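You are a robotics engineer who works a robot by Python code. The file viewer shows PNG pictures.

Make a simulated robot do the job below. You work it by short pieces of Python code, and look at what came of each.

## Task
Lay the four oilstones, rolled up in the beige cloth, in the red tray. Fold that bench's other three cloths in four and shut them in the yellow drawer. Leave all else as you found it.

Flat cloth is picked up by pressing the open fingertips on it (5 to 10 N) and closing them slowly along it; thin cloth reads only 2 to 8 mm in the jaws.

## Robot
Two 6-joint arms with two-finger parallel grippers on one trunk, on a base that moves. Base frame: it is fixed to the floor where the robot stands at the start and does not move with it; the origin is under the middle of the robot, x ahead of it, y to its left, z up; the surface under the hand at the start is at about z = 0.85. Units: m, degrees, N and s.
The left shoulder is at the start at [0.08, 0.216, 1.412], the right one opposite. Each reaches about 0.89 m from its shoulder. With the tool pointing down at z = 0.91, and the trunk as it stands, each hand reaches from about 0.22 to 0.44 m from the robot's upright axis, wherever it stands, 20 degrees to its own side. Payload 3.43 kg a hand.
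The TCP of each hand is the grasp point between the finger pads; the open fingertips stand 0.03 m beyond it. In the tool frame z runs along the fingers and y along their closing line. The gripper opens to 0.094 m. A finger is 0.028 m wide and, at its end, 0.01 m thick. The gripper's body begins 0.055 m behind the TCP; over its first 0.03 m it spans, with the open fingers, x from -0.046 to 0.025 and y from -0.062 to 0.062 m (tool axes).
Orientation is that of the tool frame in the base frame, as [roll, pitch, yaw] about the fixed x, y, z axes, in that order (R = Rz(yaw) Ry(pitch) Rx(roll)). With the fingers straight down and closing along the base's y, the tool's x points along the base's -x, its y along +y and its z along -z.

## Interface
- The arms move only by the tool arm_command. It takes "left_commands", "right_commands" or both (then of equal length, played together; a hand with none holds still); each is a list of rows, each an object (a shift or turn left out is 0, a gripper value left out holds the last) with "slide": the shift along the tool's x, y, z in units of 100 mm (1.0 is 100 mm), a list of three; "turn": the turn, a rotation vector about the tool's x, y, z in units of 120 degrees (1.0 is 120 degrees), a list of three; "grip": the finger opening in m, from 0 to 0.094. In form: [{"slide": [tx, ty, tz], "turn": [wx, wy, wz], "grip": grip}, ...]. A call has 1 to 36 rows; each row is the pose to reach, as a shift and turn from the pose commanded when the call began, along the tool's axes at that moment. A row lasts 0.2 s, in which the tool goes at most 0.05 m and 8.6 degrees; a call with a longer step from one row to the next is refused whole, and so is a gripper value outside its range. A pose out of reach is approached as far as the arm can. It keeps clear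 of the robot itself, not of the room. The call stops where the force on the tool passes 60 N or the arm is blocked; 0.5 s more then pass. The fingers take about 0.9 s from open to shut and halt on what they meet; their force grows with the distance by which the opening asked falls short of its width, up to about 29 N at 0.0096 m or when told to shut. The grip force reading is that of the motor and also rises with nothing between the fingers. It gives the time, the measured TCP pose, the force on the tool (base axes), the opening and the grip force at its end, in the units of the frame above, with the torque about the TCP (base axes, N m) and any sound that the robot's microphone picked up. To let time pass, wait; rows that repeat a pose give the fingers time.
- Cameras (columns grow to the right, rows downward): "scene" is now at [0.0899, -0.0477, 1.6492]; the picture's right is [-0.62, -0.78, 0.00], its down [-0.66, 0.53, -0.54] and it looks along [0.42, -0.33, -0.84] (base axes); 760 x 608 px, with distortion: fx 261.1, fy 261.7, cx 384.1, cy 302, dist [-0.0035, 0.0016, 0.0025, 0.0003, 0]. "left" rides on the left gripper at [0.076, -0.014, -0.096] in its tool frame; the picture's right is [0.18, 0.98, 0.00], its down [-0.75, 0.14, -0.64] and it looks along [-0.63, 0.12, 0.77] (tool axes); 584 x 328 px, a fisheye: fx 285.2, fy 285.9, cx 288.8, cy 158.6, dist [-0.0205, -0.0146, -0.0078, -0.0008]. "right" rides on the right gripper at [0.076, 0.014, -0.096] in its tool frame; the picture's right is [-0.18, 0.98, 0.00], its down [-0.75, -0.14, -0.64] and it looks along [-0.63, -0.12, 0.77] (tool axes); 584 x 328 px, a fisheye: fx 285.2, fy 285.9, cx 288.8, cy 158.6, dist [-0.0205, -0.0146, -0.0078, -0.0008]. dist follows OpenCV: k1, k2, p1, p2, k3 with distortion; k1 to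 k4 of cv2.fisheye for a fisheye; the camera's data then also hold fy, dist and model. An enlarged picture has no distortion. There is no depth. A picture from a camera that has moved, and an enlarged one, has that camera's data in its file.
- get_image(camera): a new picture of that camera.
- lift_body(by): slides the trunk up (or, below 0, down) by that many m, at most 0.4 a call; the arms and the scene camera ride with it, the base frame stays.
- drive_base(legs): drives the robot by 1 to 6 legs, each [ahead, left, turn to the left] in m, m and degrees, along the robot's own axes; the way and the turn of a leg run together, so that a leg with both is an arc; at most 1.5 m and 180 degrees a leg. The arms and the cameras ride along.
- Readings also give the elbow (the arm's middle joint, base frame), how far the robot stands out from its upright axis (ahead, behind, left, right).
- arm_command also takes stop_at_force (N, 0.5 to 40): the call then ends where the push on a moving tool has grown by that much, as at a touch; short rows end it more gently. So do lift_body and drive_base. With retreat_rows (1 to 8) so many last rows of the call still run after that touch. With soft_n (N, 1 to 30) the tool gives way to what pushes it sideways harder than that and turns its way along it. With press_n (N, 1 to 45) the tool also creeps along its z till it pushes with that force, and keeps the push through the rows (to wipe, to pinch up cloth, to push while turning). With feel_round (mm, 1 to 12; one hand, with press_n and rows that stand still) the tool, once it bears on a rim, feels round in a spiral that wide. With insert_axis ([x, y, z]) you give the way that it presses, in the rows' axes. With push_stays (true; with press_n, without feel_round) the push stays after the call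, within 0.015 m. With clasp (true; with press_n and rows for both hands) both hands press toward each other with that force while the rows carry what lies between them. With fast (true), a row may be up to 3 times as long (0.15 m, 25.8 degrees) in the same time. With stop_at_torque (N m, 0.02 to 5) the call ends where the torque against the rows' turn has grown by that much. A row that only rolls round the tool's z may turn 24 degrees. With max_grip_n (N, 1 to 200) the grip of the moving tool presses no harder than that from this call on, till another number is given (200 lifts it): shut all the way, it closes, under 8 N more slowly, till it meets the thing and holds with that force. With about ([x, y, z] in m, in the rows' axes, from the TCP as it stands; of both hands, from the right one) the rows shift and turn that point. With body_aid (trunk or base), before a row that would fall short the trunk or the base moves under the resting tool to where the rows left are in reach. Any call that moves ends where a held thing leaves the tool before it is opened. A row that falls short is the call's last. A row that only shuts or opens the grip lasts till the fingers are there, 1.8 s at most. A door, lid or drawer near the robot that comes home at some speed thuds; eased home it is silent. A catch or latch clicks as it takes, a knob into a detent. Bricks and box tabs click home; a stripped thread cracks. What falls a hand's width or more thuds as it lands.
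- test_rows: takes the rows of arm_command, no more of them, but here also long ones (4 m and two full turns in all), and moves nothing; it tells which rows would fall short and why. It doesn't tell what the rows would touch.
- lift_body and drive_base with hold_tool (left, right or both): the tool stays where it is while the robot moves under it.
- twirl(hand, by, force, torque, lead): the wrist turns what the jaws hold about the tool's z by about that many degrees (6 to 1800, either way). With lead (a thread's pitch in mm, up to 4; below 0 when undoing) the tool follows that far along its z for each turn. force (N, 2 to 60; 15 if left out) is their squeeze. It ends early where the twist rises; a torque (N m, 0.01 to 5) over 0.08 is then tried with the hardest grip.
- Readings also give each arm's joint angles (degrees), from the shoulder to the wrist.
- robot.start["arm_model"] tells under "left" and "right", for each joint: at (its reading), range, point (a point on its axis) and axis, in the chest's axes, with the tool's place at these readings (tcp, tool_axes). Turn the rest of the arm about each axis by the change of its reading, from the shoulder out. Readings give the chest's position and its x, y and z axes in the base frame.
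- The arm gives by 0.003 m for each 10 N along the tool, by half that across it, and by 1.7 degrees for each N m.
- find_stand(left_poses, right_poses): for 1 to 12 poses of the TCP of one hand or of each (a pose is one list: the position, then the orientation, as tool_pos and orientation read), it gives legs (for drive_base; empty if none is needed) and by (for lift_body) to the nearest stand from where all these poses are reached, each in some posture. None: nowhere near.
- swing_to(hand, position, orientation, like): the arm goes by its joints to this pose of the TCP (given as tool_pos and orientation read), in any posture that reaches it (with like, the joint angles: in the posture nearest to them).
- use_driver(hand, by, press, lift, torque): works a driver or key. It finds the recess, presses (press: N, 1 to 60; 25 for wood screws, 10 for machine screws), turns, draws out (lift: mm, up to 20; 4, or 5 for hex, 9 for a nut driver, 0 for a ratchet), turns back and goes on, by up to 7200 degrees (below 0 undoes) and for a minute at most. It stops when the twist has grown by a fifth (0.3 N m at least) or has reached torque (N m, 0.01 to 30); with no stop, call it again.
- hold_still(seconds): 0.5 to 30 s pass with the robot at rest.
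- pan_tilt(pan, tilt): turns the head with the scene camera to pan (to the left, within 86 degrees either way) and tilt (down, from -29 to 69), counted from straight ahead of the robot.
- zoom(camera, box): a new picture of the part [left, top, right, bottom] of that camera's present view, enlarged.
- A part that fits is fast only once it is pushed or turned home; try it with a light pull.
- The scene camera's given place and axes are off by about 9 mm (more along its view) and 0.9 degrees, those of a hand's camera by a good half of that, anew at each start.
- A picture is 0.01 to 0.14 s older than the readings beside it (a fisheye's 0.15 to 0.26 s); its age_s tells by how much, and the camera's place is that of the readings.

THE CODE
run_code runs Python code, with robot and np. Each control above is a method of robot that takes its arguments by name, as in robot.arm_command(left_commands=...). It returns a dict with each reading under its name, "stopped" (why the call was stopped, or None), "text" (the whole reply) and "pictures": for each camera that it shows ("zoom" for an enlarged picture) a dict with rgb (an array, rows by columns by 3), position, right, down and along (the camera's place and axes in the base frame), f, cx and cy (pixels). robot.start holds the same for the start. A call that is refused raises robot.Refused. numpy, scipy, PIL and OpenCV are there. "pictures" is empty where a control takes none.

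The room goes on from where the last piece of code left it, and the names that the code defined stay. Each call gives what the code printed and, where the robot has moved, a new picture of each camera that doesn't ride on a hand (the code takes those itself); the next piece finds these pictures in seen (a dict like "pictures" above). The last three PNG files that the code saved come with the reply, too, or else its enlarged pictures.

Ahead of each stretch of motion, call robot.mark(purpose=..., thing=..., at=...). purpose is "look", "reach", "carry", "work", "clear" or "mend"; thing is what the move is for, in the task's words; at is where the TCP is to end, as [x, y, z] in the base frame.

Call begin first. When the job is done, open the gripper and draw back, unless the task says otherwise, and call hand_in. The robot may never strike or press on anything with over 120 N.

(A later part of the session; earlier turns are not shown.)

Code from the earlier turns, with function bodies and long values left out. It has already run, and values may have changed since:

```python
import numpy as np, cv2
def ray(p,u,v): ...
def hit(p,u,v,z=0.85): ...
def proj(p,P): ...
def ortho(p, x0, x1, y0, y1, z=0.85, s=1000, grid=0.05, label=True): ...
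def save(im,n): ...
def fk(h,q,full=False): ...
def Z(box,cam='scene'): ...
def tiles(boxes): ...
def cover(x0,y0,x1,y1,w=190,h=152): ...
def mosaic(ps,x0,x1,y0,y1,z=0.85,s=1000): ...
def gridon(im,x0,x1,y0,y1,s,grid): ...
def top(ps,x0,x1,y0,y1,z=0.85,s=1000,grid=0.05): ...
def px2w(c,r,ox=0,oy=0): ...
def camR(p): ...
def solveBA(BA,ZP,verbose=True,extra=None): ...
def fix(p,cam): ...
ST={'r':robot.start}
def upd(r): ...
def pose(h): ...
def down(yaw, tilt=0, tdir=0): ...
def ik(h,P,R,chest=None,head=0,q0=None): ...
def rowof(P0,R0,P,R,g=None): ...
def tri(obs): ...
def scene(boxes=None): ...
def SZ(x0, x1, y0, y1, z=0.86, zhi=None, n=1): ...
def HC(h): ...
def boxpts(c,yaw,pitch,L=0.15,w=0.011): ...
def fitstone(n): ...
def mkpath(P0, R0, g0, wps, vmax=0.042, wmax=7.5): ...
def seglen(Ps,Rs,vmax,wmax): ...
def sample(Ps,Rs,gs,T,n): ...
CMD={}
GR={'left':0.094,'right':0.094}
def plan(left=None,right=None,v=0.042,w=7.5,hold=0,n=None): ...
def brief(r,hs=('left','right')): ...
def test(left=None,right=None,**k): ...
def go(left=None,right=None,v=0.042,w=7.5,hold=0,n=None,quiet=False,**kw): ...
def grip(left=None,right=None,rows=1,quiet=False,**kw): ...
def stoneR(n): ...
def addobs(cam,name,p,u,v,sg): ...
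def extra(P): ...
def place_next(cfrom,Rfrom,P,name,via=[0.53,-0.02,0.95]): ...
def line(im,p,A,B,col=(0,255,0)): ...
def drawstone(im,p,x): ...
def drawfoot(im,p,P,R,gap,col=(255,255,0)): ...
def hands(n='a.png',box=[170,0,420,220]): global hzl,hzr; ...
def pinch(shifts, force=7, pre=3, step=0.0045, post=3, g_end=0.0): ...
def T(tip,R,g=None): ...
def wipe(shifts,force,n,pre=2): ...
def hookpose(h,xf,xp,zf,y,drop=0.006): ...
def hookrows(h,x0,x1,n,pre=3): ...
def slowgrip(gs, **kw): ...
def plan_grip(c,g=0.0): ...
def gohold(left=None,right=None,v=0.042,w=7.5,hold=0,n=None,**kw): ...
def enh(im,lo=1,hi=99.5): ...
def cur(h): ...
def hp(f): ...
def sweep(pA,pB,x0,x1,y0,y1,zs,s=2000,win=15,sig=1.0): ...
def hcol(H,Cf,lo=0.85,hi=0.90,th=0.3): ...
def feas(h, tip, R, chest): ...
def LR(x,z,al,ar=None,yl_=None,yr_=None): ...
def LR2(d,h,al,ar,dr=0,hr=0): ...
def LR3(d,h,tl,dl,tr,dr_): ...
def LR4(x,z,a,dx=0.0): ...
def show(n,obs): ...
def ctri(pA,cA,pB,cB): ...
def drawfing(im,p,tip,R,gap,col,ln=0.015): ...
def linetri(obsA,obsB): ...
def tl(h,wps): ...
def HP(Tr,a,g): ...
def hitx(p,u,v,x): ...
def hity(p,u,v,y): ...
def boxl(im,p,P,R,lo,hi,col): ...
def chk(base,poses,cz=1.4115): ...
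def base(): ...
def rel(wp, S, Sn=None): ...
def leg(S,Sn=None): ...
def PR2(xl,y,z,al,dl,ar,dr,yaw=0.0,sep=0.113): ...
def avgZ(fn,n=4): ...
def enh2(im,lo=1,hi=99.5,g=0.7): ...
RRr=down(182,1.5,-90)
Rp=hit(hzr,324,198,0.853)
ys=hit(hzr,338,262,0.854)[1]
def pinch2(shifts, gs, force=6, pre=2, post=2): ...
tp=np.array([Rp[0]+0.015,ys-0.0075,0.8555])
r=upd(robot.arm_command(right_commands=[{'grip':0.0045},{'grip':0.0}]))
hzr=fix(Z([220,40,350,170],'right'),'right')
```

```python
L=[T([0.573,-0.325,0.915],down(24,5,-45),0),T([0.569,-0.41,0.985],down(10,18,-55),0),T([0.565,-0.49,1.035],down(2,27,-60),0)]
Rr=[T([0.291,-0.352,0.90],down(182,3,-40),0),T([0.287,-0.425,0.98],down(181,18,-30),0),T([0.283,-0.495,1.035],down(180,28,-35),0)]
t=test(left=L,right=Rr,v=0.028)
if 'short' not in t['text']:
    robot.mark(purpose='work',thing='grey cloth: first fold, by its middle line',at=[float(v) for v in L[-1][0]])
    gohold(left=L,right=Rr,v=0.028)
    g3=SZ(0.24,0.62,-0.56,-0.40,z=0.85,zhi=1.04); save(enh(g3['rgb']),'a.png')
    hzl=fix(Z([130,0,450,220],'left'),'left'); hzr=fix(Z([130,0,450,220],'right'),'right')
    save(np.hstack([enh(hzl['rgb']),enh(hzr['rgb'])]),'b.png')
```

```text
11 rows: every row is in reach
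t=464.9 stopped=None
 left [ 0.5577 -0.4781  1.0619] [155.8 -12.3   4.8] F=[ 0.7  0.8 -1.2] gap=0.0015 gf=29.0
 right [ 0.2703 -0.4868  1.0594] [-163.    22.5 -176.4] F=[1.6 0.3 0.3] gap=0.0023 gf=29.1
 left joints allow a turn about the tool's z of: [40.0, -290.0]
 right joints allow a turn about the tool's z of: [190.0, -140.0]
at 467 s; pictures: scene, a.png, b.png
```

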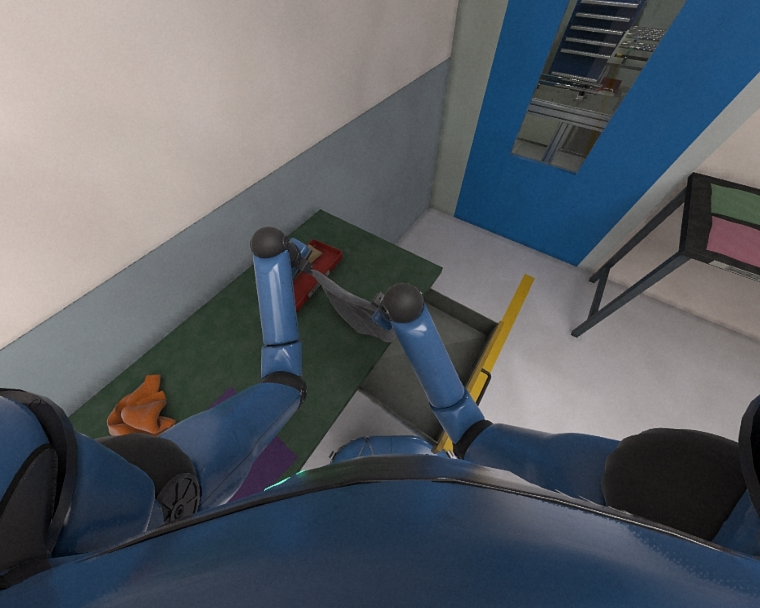

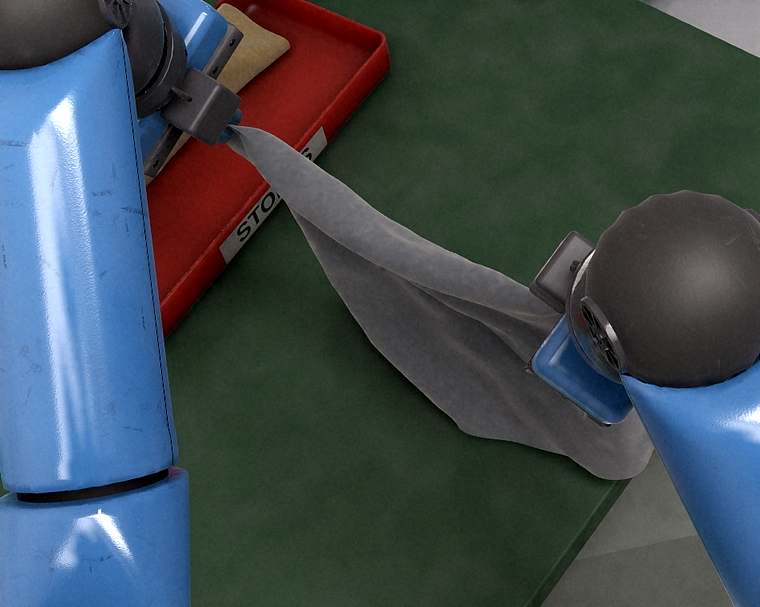

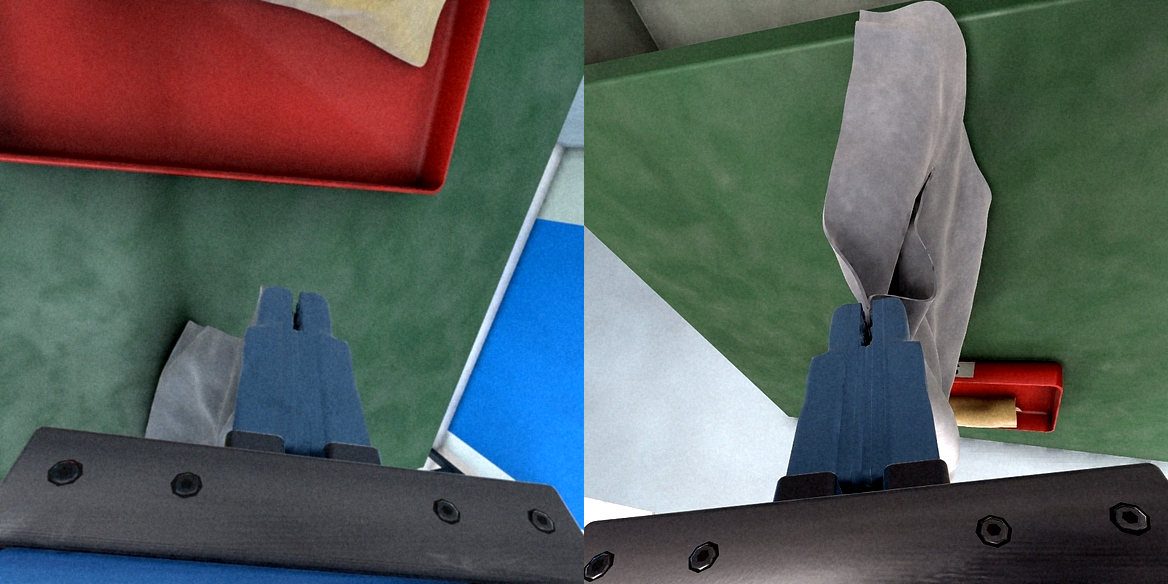

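```python
g4=avgZ(lambda:fix(Z([300,258,400,348],'scene'),'scene')); save(enh2(g4['rgb']),'a.png')
hzr2=avgZ(lambda:fix(Z([240,0,380,200],'right'),'right')); hzl2=avgZ(lambda:fix(Z([170,70,320,220],'left'),'left'))
save(np.hstack([enh2(hzl2['rgb']),enh2(hzr2['rgb'])]),'b.png')
show('P1',[(g3,465,432),(hzl,190,322)]); show('P1b',[(g3,465,432),(hzr,990-584,192)]); show('P1c',[(g3,375,345),(hzr,990-584,192)])
show('P2',[(g3,620,478),(hzr,935-584,3)])
```

```text
P1 [ 0.439  -0.5341  0.6751] [17.0, 11.5]
P1b [ 0.3746 -0.4641  0.8408] [2.2, 2.4]
P1c [ 0.4888 -0.49    0.7427] [46.8, 38.5]
P2 [ 0.2651 -0.4977  0.8329] [5.2, 9.1]
at 467 s; pictures: a.png, b.png
```

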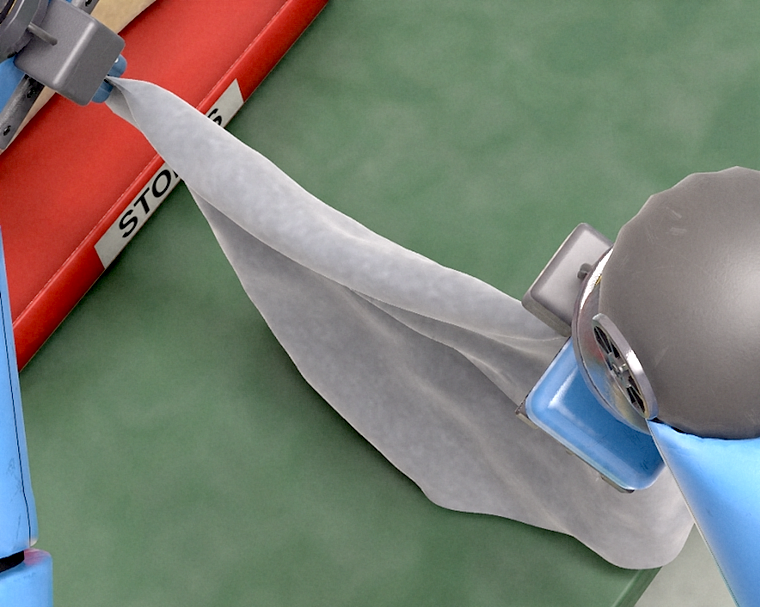

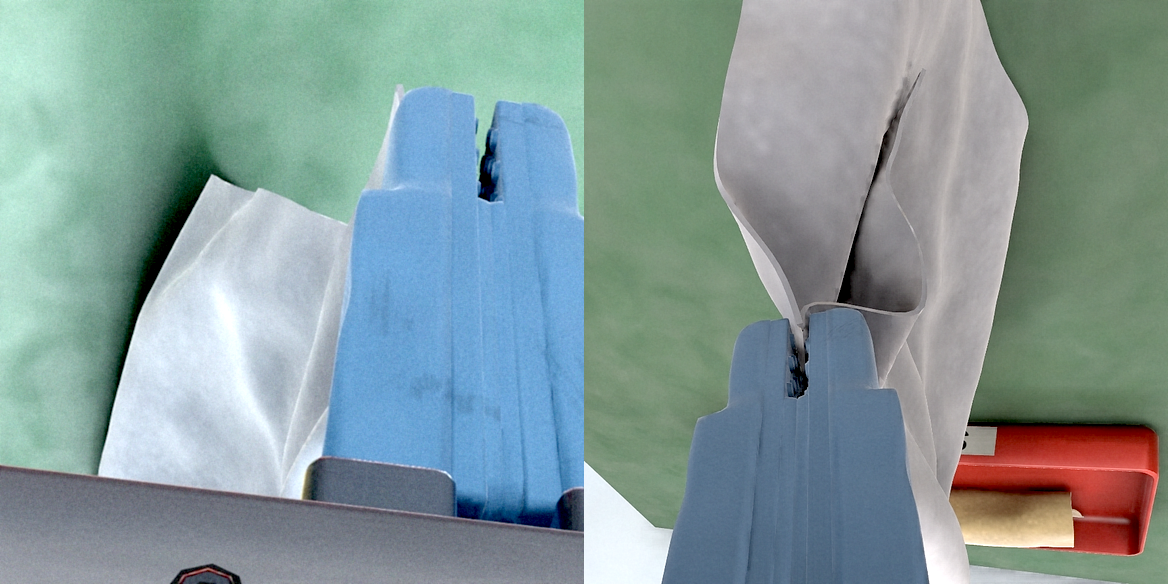

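```python
L=[T([0.570,-0.495,0.995],down(6,20,-58),0),T([0.572,-0.505,0.95],down(12,12,-55),0),T([0.570,-0.515,0.91],down(18,5,-50),0),T([0.568,-0.52,0.878],down(22,2,-50),0)]
Rr=[T([0.283,-0.518,0.995],down(184,20,-35),0),T([0.284,-0.563,0.95],down(192,11,-35),0),T([0.286,-0.612,0.907],down(199,4,-30),0),T([0.29,-0.648,0.875],down(204,2,0),0)]
t=test(left=L,right=Rr,v=0.025)
if 'short' not in t['text']:
    robot.mark(purpose='mend',thing='grey cloth: lay it with the next corner on top',at=[float(v) for v in Rr[-1][0]])
    gohold(left=L,right=Rr,v=0.025)
    g3=SZ(0.22,0.62,-0.70,-0.36,z=0.86); save(enh(g3['rgb']),'a.png'); save(top(g3,0.22,0.62,-0.70,-0.36,z=0.858,s=2000),'c.png')
    save(np.hstack([enh(HC('left')['rgb']),enh(HC('right')['rgb'])]),'b.png')
```

```text
11 rows: every row is in reach
t=469.5 stopped=None
 left [ 0.5668 -0.5188  0.9079] [177.9  -0.7  21.8] F=[ 1.5 -0.5  0.6] gap=0.0015 gf=29.1
 right [ 0.2897 -0.6486  0.9053] [-178.8    1.9 -156.1] F=[2.4 1.2 0.1] gap=0.0023 gf=28.5
 left joints allow a turn about the tool's z of: [60.0, -270.0]
 right joints allow a turn about the tool's z of: [230.0, -100.0]
at 470 s; pictures: scene, a.png, c.png, b.png
```

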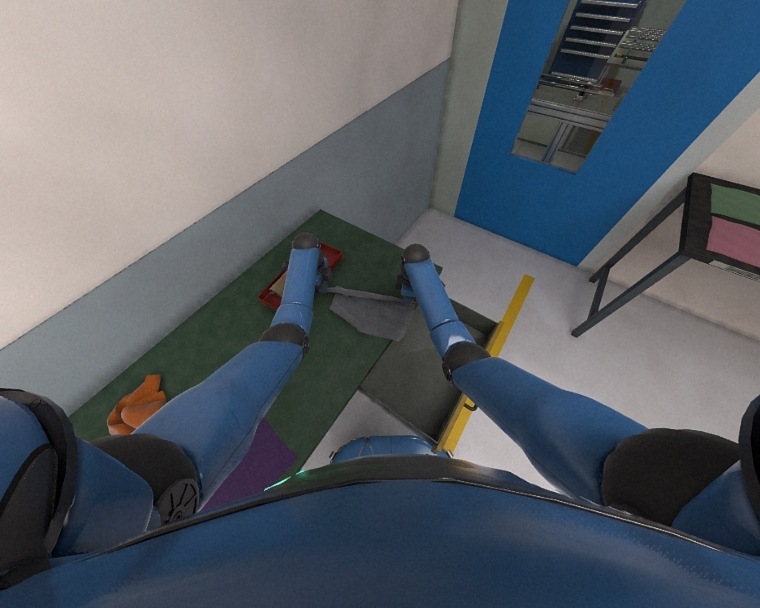

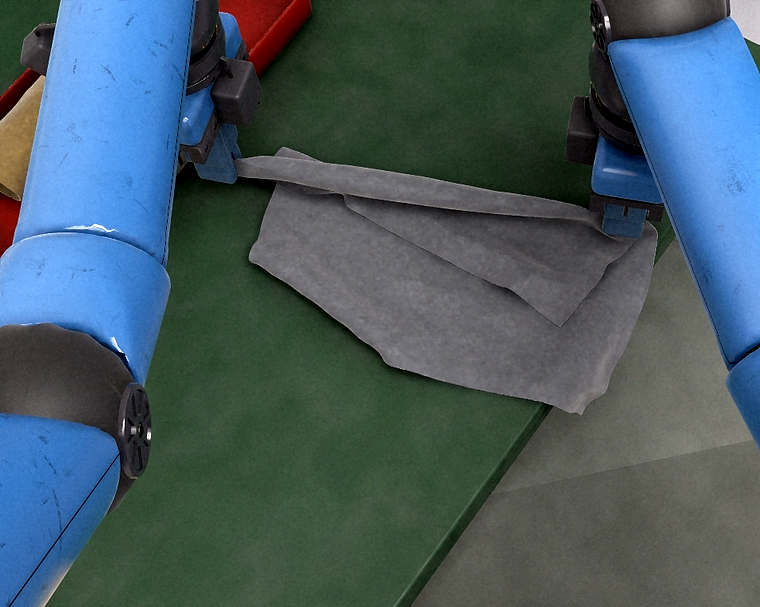

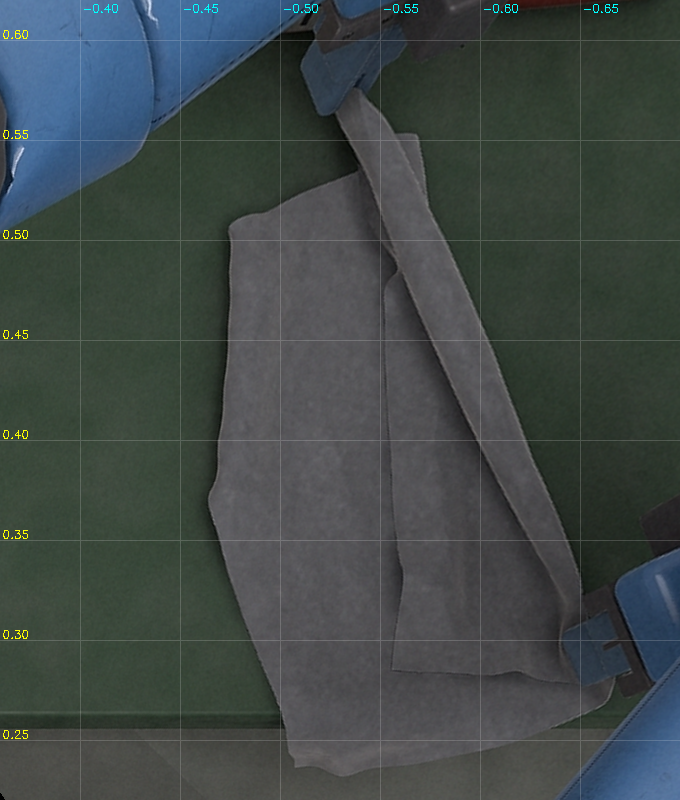

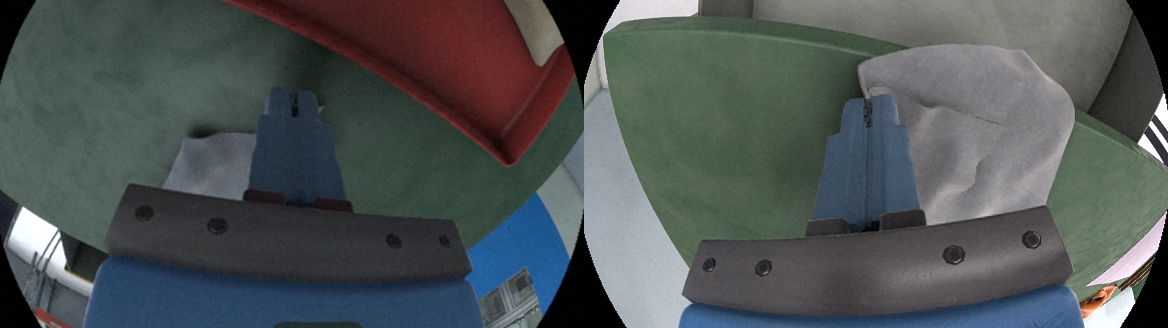

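```python
Bc=hit(g3,560,326,0.8545); print(Bc,hit(g3,505,288,0.856),hit(g3,400,228,0.856))
RBq=down(89,1,0)
hv=T([Bc[0]+0.026,Bc[1]+0.008,0.885],RBq,0.03)
Rr=[T([0.29,-0.64,0.905],down(192,3,0),0.03),T([0.30,-0.59,0.905],down(140,3,0),0.03),hv]
t=test(right=Rr)
if 'short' not in t['text']:
    robot.mark(purpose='reach',thing='grey cloth, neighbouring corner',at=[float(v) for v in hv[0]])
    grip(right=0.026,quiet=True)
    go(right=Rr)
    hzr=fix(Z([170,20,420,230],'right'),'right'); save(enh(hzr['rgb']),'a.png')
    g4=SZ(0.22,0.62,-0.70,-0.42,z=0.86); save(enh(g4['rgb']),'b.png')
```

```text
[ 0.2864 -0.5583  0.8545] [ 0.3363 -0.5614  0.856 ] [ 0.4312 -0.5602  0.856 ]
17 rows: every row is in reach
t=474.1 stopped=None
 right [ 0.3122 -0.5511  0.9148] [178.8   0.3  88.8] F=[ 0.9 -0.6 -0.3] gap=0.0293 gf=0.0
 right joints allow a turn about the tool's z of: [110.0, -230.0]
at 474 s; pictures: scene, a.png, b.png
```

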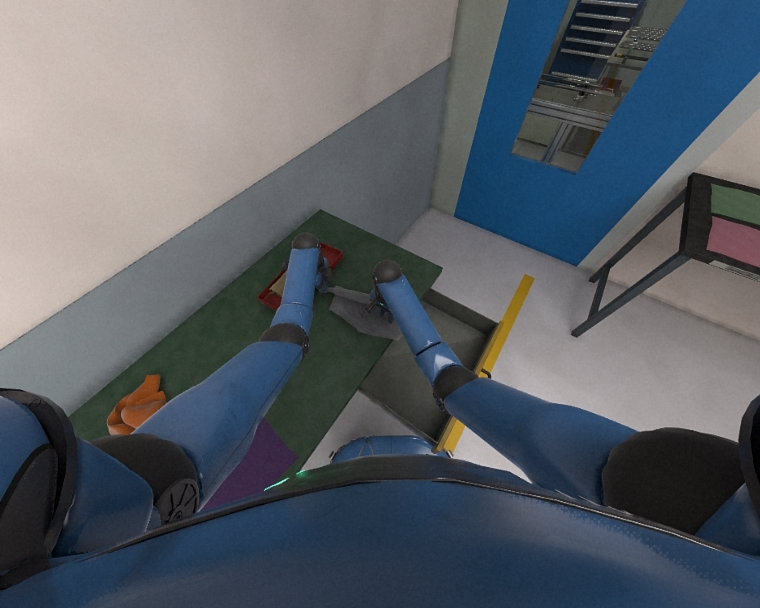

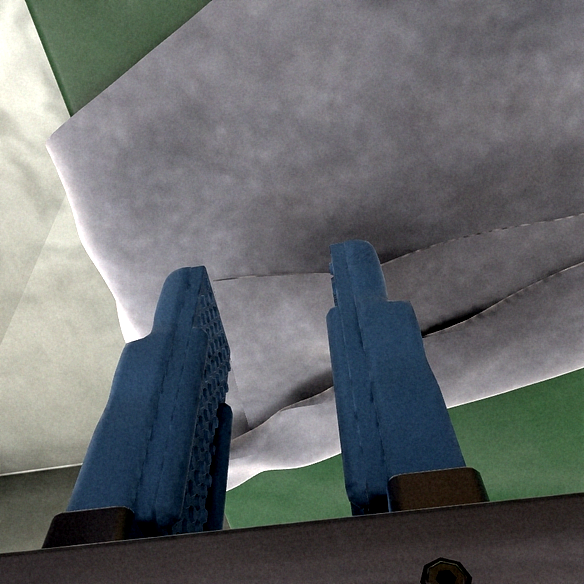

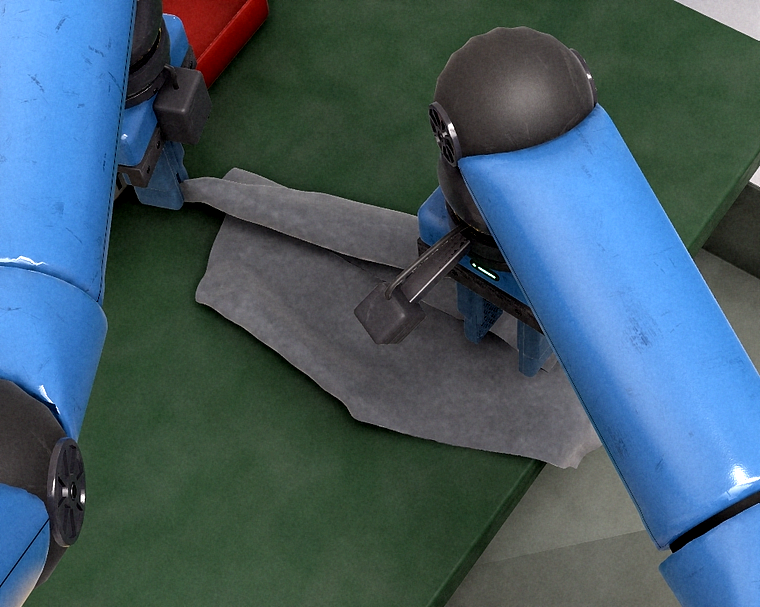

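```python
e1=hit(hzr,216,280,0.854); e2=hit(hzr,330,273,0.854); print(e1,e2,hit(hzr,450,238,0.855))
tp=np.array([Bc[0]+0.002+0.009+0.0145,(e1[1]+e2[1])/2-0.001,0.8565]); print(tp)
RBq=down(88,0,0)
robot.mark(purpose='reach',thing='grey cloth, neighbouring corner',at=[float(v) for v in T(tp,RBq)[0]])
r=go(right=[T(tp+[0,0.001,0.012],RBq,0.03),T(tp,RBq,0.03)],v=0.02)
r=pinch({'right':[0.013,0,0]},force=6,pre=1,step=0.005,post=1)
hzr=fix(Z([190,30,400,220],'right'),'right'); save(enh(hzr['rgb']),'a.png')
```

```text
[ 0.2937 -0.5571  0.854 ] [ 0.3293 -0.5623  0.854 ] [ 0.3663 -0.5577  0.855 ]
[ 0.3119 -0.5607  0.8565]
t=475.2 stopped=None
 right [ 0.312  -0.5613  0.8864] [179.9   0.2  88. ] F=[1.6 0.1 0.2] gap=0.0293 gf=0.1
 right joints allow a turn about the tool's z of: [110.0, -230.0]
t=477.8 stopped=None
 right [ 0.3257 -0.5618  0.8822] [179.9   0.4  88.1] F=[-0.5 -0.1  6.4] gap=0.0023 gf=28.7
 right joints allow a turn about the tool's z of: [110.0, -230.0]
at 478 s; pictures: scene, a.png
```

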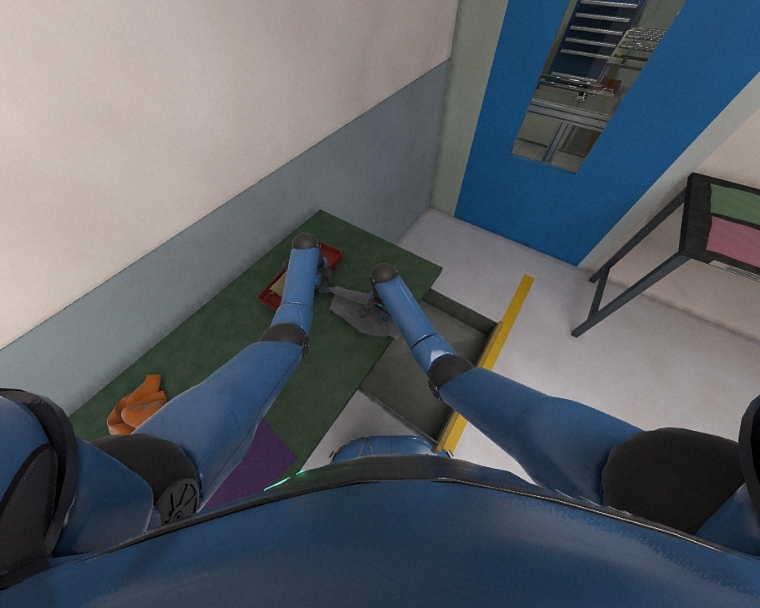

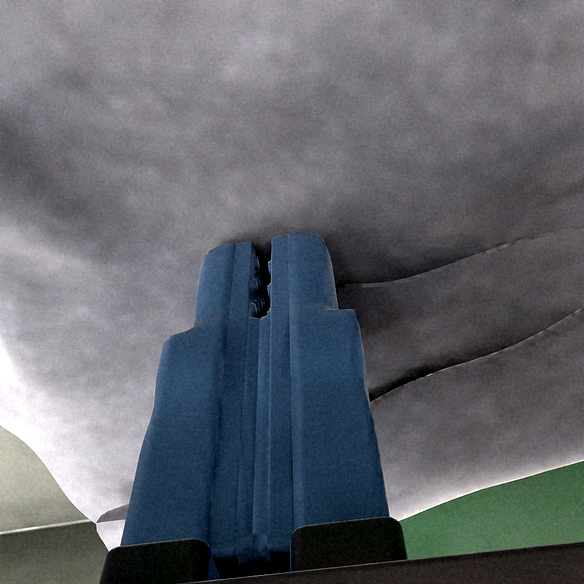

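```python
L=[T([0.565,-0.535,0.92],down(18,6,-55),0),T([0.562,-0.575,1.03],down(10,25,-62),0),T([0.56,-0.61,1.165],down(4,42,-68),0)]
Rr=[T([0.328,-0.568,0.90],down(88,4,-50),0),T([0.326,-0.59,1.025],down(89,26,-52),0),T([0.325,-0.615,1.165],down(90,45,-58),0)]
t=test(left=L,right=Rr,v=0.032)
if 'short' not in t['text']:
    robot.mark(purpose='work',thing='grey cloth: lift and spread',at=[float(v) for v in L[-1][0]])
    gohold(left=L,right=Rr,v=0.032)
    g3=SZ(0.24,0.62,-0.66,-0.54,z=0.85,zhi=1.18); save(enh(g3['rgb']),'a.png')
    hzl=fix(Z([130,0,450,220],'left'),'left'); r=HC('right')
    save(enh(hzl['rgb']),'b.png'); save(enh(r['rgb']),'c.png')
```

```text
11 rows: every row is in reach
t=480.6 stopped=None
 left [ 0.5543 -0.5928  1.1874] [139.7 -11.8   8.4] F=[0.3 4.1 0.2] gap=0.0015 gf=28.9
 right [ 0.3134 -0.5978  1.186 ] [152.2  36.6  80.6] F=[-0.1  0.   1.1] gap=0.0023 gf=29.0
 left joints allow a turn about the tool's z of: [50.0, -280.0]
 right joints allow a turn about the tool's z of: [120.0, -220.0]
at 483 s; pictures: scene, a.png, b.png, c.png
```

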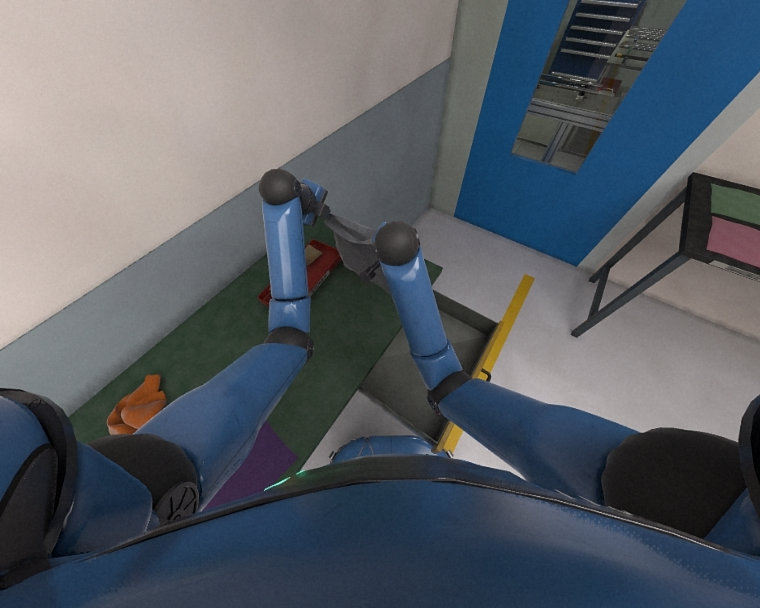

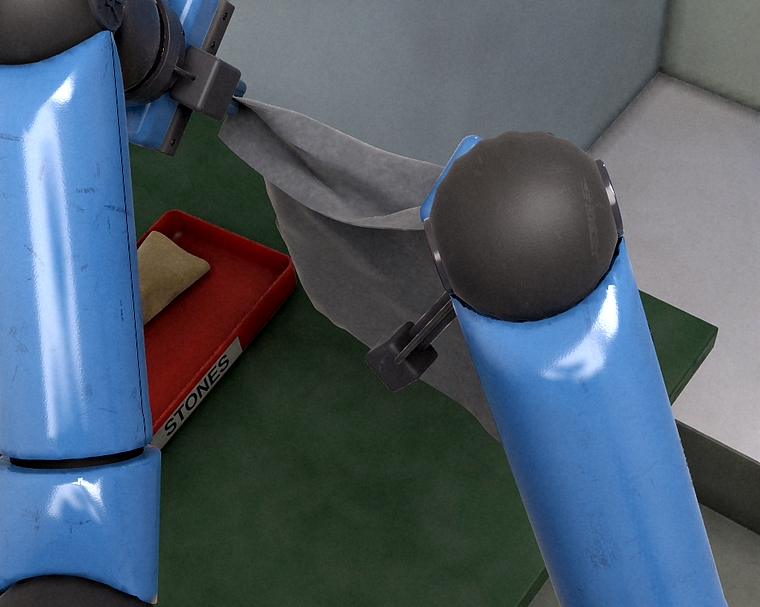

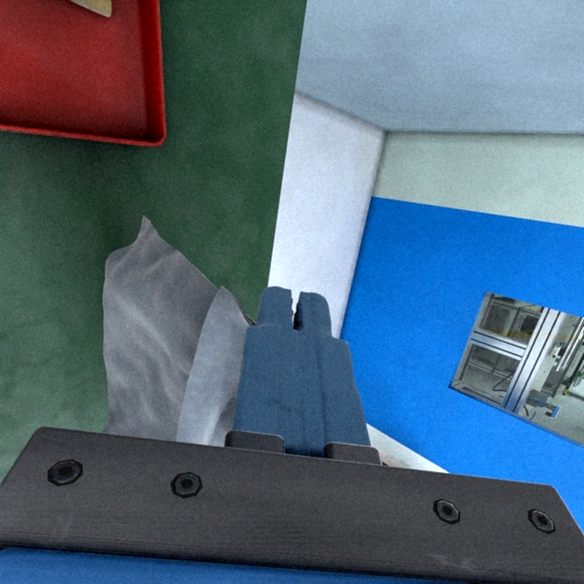

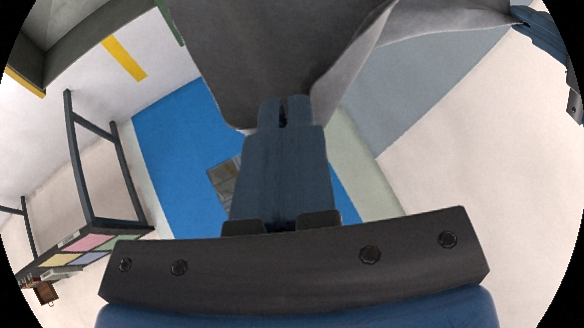

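```python
Rr=[T([0.325,-0.645,1.142],down(90,42,-55),0),T([0.325,-0.625,1.115],down(90,39,-52),0),T([0.325,-0.572,1.08],down(90,33,-48),0),T([0.325,-0.51,1.025],down(90,25,-38),0),T([0.325,-0.44,0.955],down(90,11,-25),0),T([0.327,-0.385,0.895],down(90,2,0),0),T([0.328,-0.358,0.868],down(90,0,0),0)]
L=[T([0.56,-0.645,1.125],down(3,37,-62),0),T([0.56,-0.63,1.095],down(2,33,-58),0),T([0.56,-0.585,1.06],down(1,27,-52),0),T([0.56,-0.53,1.012],down(0,19,-35),0),T([0.56,-0.467,0.95],down(0,15,25),0),T([0.562,-0.415,0.90],down(0,30,72),0),T([0.563,-0.39,0.878],down(0,42,84),0)]
t=test(left=L,right=Rr,v=0.025)
if 'short' not in t['text']:
    robot.mark(purpose='work',thing='grey cloth: lay it out flat',at=[float(v) for v in Rr[-1][0]])
    gohold(left=L,right=Rr,v=0.025)
    g3=SZ(0.24,0.62,-0.68,-0.31,z=0.86); save(enh(g3['rgb']),'a.png'); save(top(g3,0.24,0.62,-0.68,-0.31,z=0.853,s=2000),'c.png')
    save(np.hstack([enh(HC('left')['rgb']),enh(HC('right')['rgb'])]),'b.png')
```

```text
19 rows: every row is in reach
t=487.9 stopped=None
 left [ 0.5606 -0.4112  0.901 ] [-139.    -4.2   -1.7] F=[-0.2  0.1  1.8] gap=0.0015 gf=28.8
 right [ 0.328  -0.3578  0.8976] [-179.9   -0.1   89.7] F=[2.  0.6 0.4] gap=0.0023 gf=29.3
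 left joints allow a turn about the tool's z of: [50.0, -290.0]
 right joints allow a turn about the tool's z of: [80.0, -250.0]
at 488 s; pictures: scene, a.png, c.png, b.png
```

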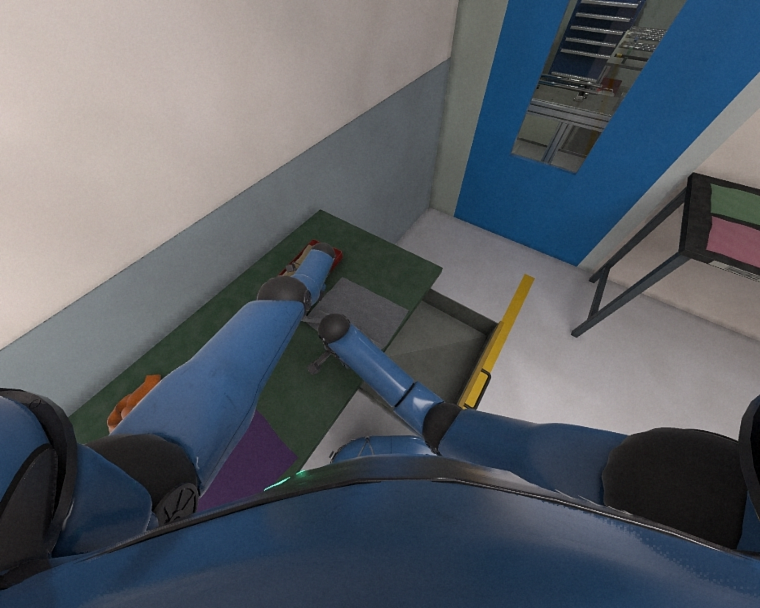

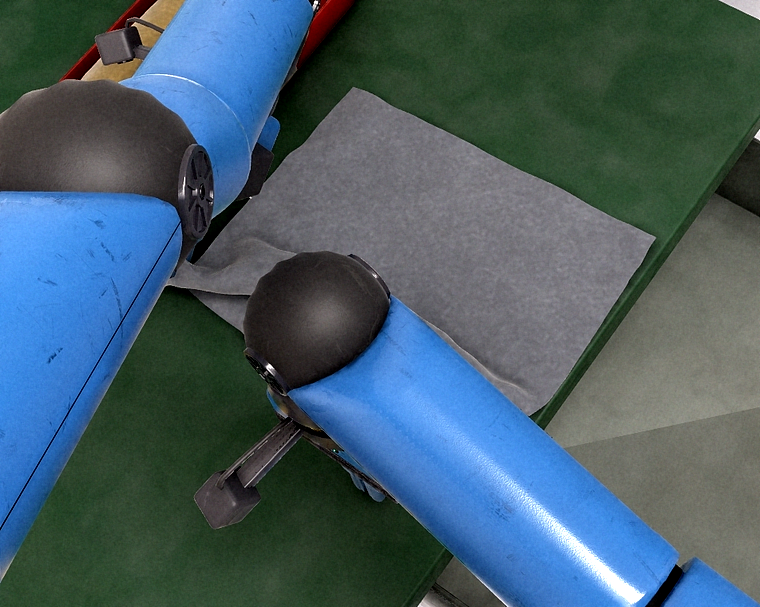

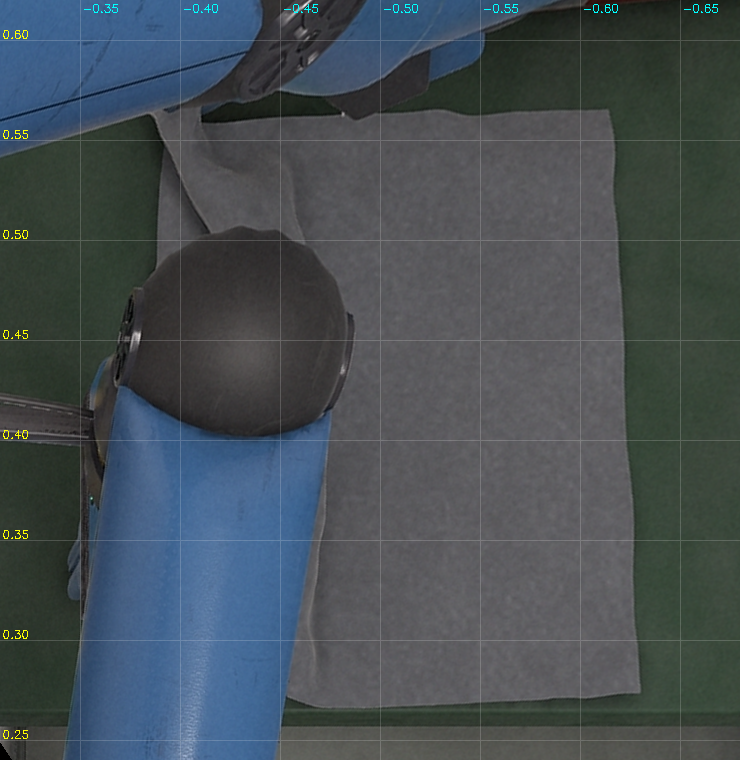

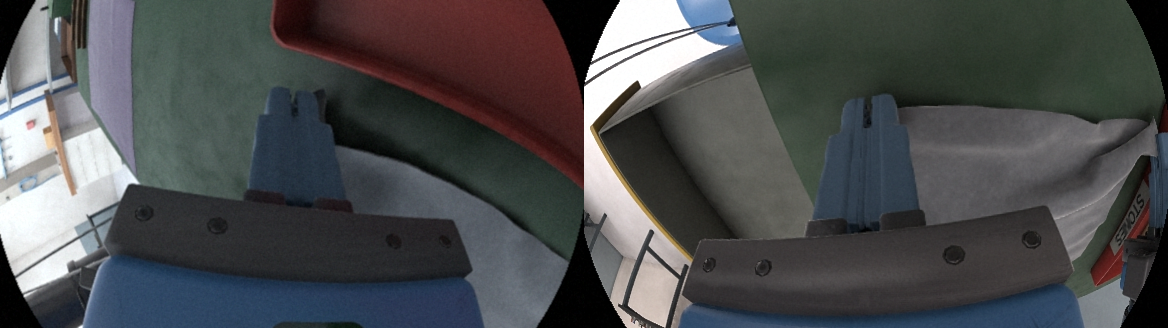

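```python
hzr=avgZ(lambda:fix(Z([440,80,584,200],'right'),'right')); save(enh2(hzr['rgb']),'a.png')
g4=avgZ(lambda:SZ(0.48,0.60,-0.48,-0.36,z=0.86)); save(enh2(g4['rgb']),'b.png')
hzl=avgZ(lambda:fix(Z([240,60,380,200],'left'),'left')); save(enh2(hzl['rgb']),'c.png')
```

```text
at 488 s; pictures: a.png, b.png, c.png
```

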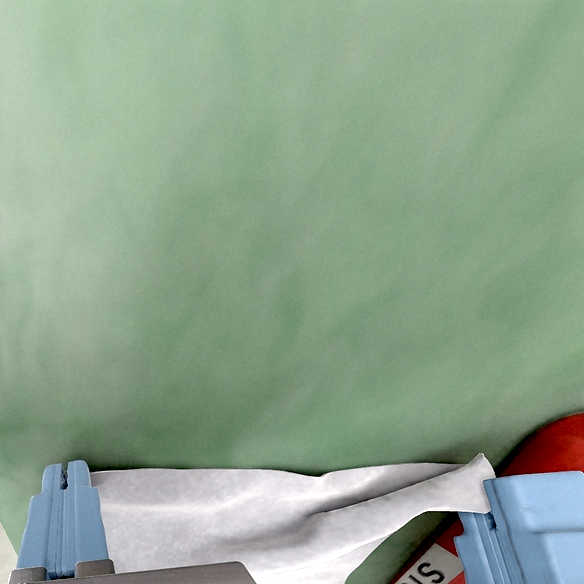

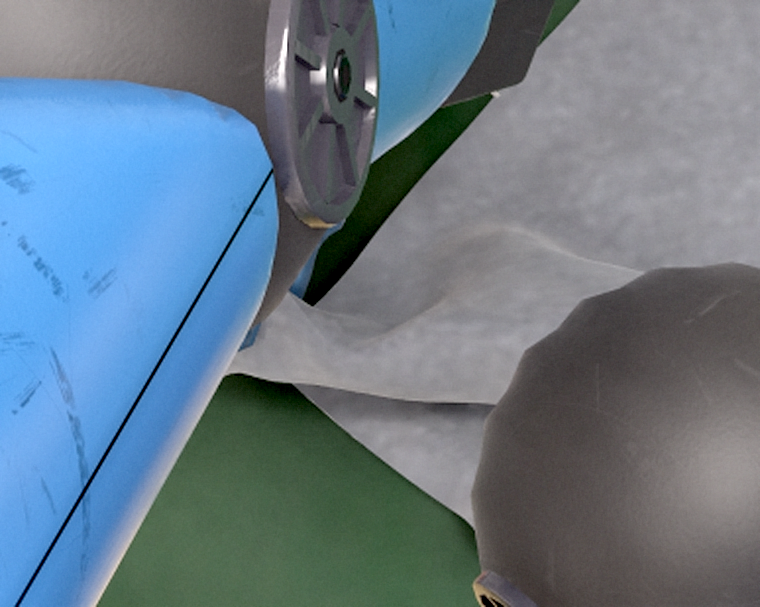

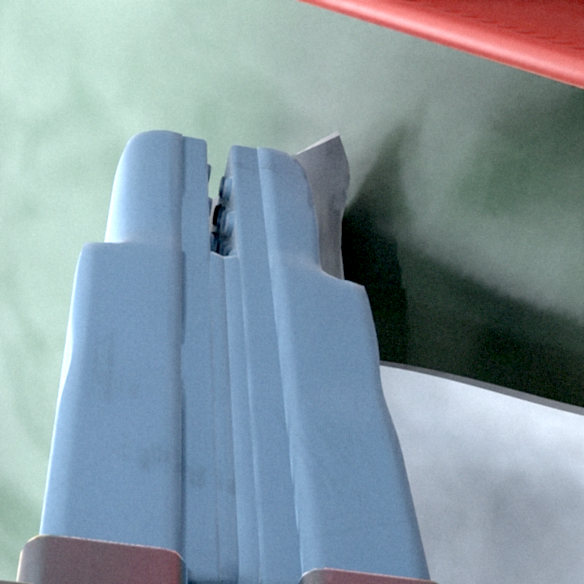

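```python
Rr=[T([0.328,-0.328,0.862],down(90,0,0),0)]
L=[T([0.564,-0.378,0.874],down(0,42,84),0)]
t=test(left=L,right=Rr,v=0.015)
if 'short' not in t['text']:
    gohold(left=L,right=Rr,v=0.015)
    robot.mark(purpose='clear',thing='grey cloth',at=[0.58,-0.36,0.95])
    grip(left=0.014,quiet=True)
    go(left=[T([0.579,-0.374,0.880],down(0,40,84),0.016),T([0.585,-0.345,0.905],down(15,22,84),0.03),T([0.585,-0.31,0.91],down(40,2,84),0.03)],v=0.025)
    g3=SZ(0.24,0.62,-0.68,-0.29,z=0.86); save(enh(g3['rgb']),'a.png'); save(top(g3,0.24,0.62,-0.68,-0.29,z=0.853,s=2000),'c.png')
    save(np.hstack([enh(HC('left')['rgb']),enh(HC('right')['rgb'])]),'b.png')
```

```text
4 rows: every row is in reach
t=489.1 stopped=None
 left [ 0.5612 -0.398   0.8956] [-138.1   -3.9   -1.3] F=[0.6 0.3 3.1] gap=0.0015 gf=28.8
 right [ 0.3284 -0.3279  0.8919] [-179.9   -0.1   89.7] F=[ 1.6 -1.4  0.5] gap=0.0023 gf=28.9
 left joints allow a turn about the tool's z of: [50.0, -290.0]
 right joints allow a turn about the tool's z of: [80.0, -260.0]
t=490.7 stopped=None
 left [ 0.571  -0.3954  0.9003] [-139.3   -3.7   -1.1] F=[1.  1.  0.3] gap=0.0186 gf=0.2
 left hand out of reach, approached as far as the arm can: row 2 (row 2: the arm would meet the other arm; short by 0.013 m and 4.0 degrees)
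 left joints allow a turn about the tool's z of: [40.0, 0.0]
at 491 s; pictures: scene, a.png, c.png, b.png
```

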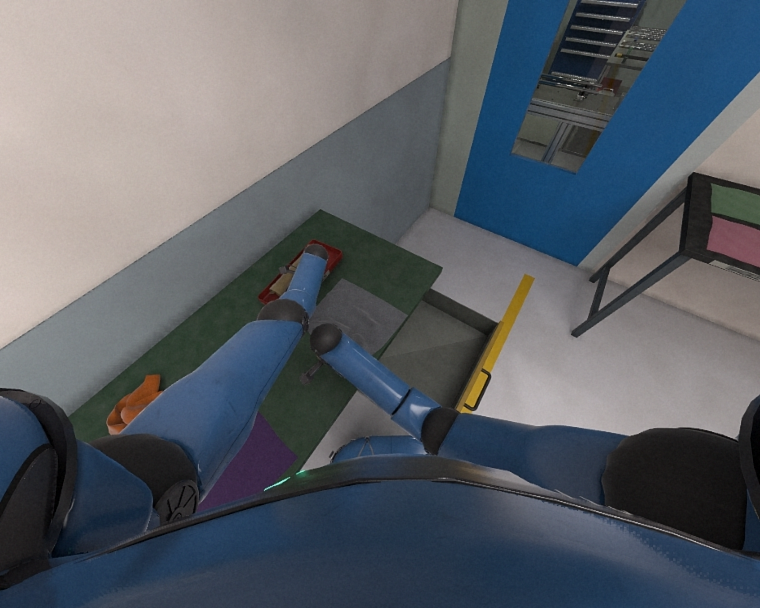

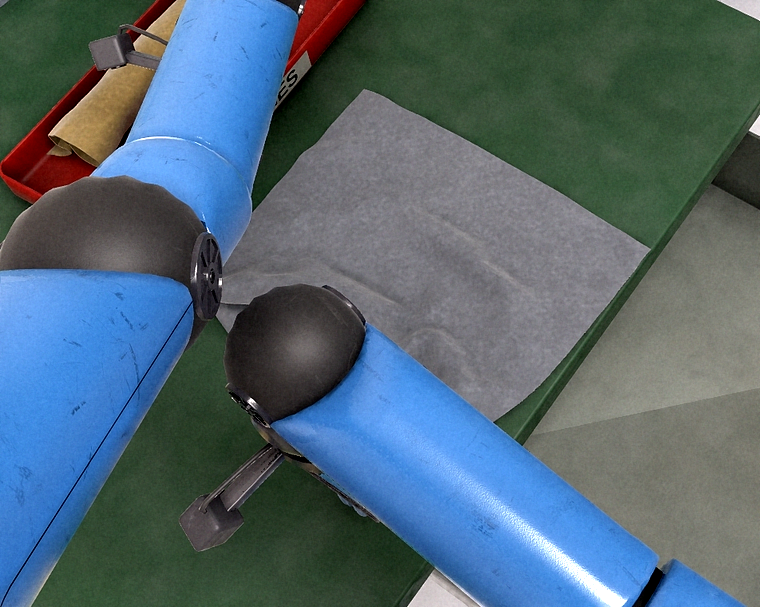

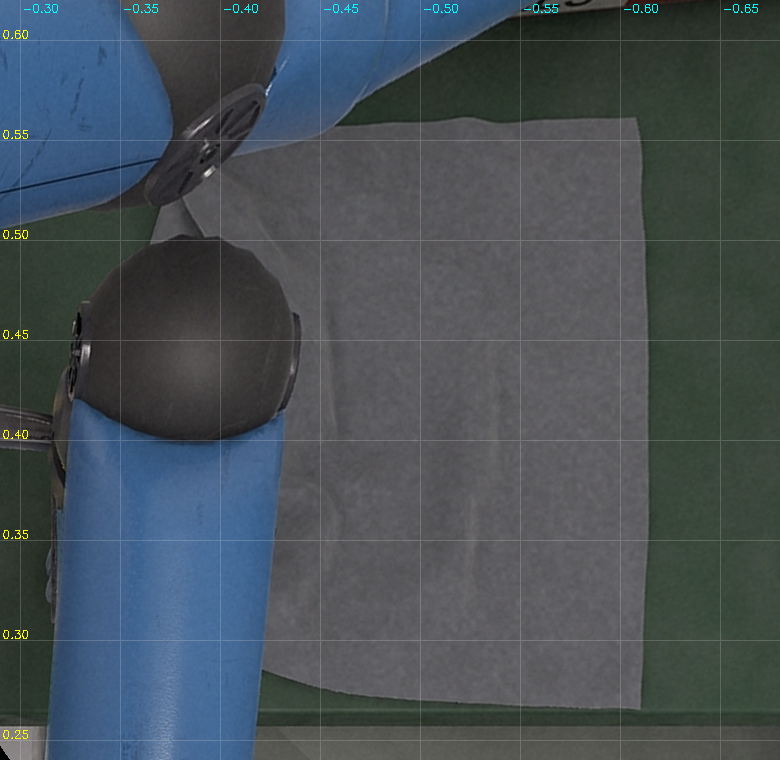

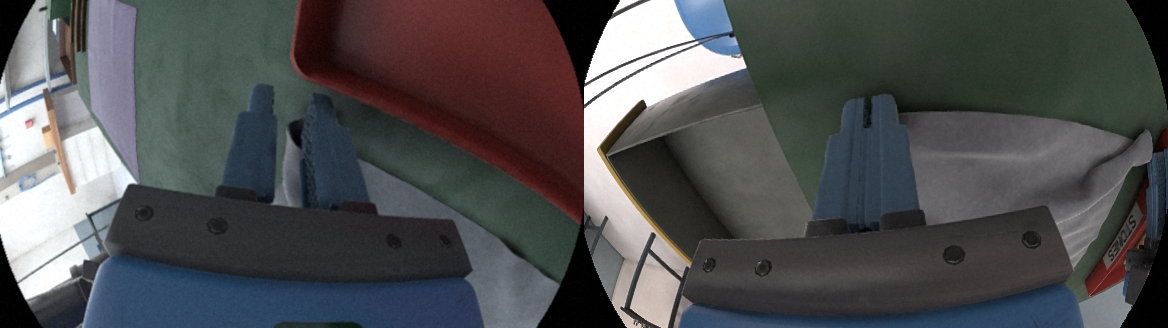

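```python
import inspect
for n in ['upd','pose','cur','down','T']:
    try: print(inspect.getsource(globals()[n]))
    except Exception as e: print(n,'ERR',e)
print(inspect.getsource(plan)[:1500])
print(ST['r']['text'])
p=scene(); save(p['rgb'],'a.png')
z=SZ(0.22,0.64,-0.68,-0.26,zhi=0.95); save(z['rgb'],'b.png')
save(top(z,0.22,0.66,-0.68,-0.24,s=1800),'c.png')
```

```text
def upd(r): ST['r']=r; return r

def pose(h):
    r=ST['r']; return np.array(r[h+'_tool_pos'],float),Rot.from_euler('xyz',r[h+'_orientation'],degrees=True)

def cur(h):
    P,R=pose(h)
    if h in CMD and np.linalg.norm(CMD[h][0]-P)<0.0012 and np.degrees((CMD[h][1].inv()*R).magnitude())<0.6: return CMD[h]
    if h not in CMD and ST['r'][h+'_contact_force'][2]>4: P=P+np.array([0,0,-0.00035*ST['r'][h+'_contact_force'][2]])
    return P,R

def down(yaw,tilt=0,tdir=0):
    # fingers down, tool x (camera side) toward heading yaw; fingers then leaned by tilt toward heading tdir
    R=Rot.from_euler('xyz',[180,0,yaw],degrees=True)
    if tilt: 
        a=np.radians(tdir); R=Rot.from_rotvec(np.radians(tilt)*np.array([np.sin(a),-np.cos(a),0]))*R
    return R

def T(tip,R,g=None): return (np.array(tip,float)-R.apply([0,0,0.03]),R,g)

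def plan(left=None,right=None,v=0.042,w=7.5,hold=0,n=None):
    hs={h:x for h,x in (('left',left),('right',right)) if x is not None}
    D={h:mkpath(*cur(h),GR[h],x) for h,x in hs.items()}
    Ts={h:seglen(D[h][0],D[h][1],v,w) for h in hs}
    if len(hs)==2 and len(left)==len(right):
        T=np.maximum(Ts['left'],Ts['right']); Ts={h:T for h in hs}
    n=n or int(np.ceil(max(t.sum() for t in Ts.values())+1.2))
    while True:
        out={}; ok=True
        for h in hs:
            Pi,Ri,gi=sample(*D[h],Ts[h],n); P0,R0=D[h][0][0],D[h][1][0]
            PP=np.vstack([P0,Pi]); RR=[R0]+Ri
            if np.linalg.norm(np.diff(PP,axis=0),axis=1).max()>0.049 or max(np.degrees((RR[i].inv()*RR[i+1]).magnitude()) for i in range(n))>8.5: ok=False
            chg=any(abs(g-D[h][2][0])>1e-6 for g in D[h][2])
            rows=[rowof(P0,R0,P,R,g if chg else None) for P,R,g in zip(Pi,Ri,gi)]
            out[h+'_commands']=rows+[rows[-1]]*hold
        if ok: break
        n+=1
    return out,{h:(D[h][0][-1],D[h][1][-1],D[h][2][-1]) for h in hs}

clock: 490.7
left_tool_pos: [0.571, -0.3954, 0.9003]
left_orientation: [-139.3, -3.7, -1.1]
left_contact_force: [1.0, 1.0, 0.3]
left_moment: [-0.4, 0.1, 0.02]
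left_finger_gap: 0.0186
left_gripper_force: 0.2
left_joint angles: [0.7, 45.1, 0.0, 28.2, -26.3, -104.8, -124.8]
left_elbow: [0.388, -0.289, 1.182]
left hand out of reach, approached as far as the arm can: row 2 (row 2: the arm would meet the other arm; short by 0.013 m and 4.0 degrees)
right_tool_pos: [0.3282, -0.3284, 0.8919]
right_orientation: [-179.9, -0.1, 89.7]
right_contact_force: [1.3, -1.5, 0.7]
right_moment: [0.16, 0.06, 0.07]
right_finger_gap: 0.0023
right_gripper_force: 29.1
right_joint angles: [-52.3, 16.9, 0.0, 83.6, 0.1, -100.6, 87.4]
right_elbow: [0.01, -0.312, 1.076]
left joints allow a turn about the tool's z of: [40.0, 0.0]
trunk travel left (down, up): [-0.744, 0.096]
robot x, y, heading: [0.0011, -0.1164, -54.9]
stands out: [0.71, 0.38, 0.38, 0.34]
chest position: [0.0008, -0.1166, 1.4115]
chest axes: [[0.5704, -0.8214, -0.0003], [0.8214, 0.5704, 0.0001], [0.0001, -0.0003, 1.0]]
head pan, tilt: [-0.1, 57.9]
at 491 s; pictures: a.png, b.png, c.png
```

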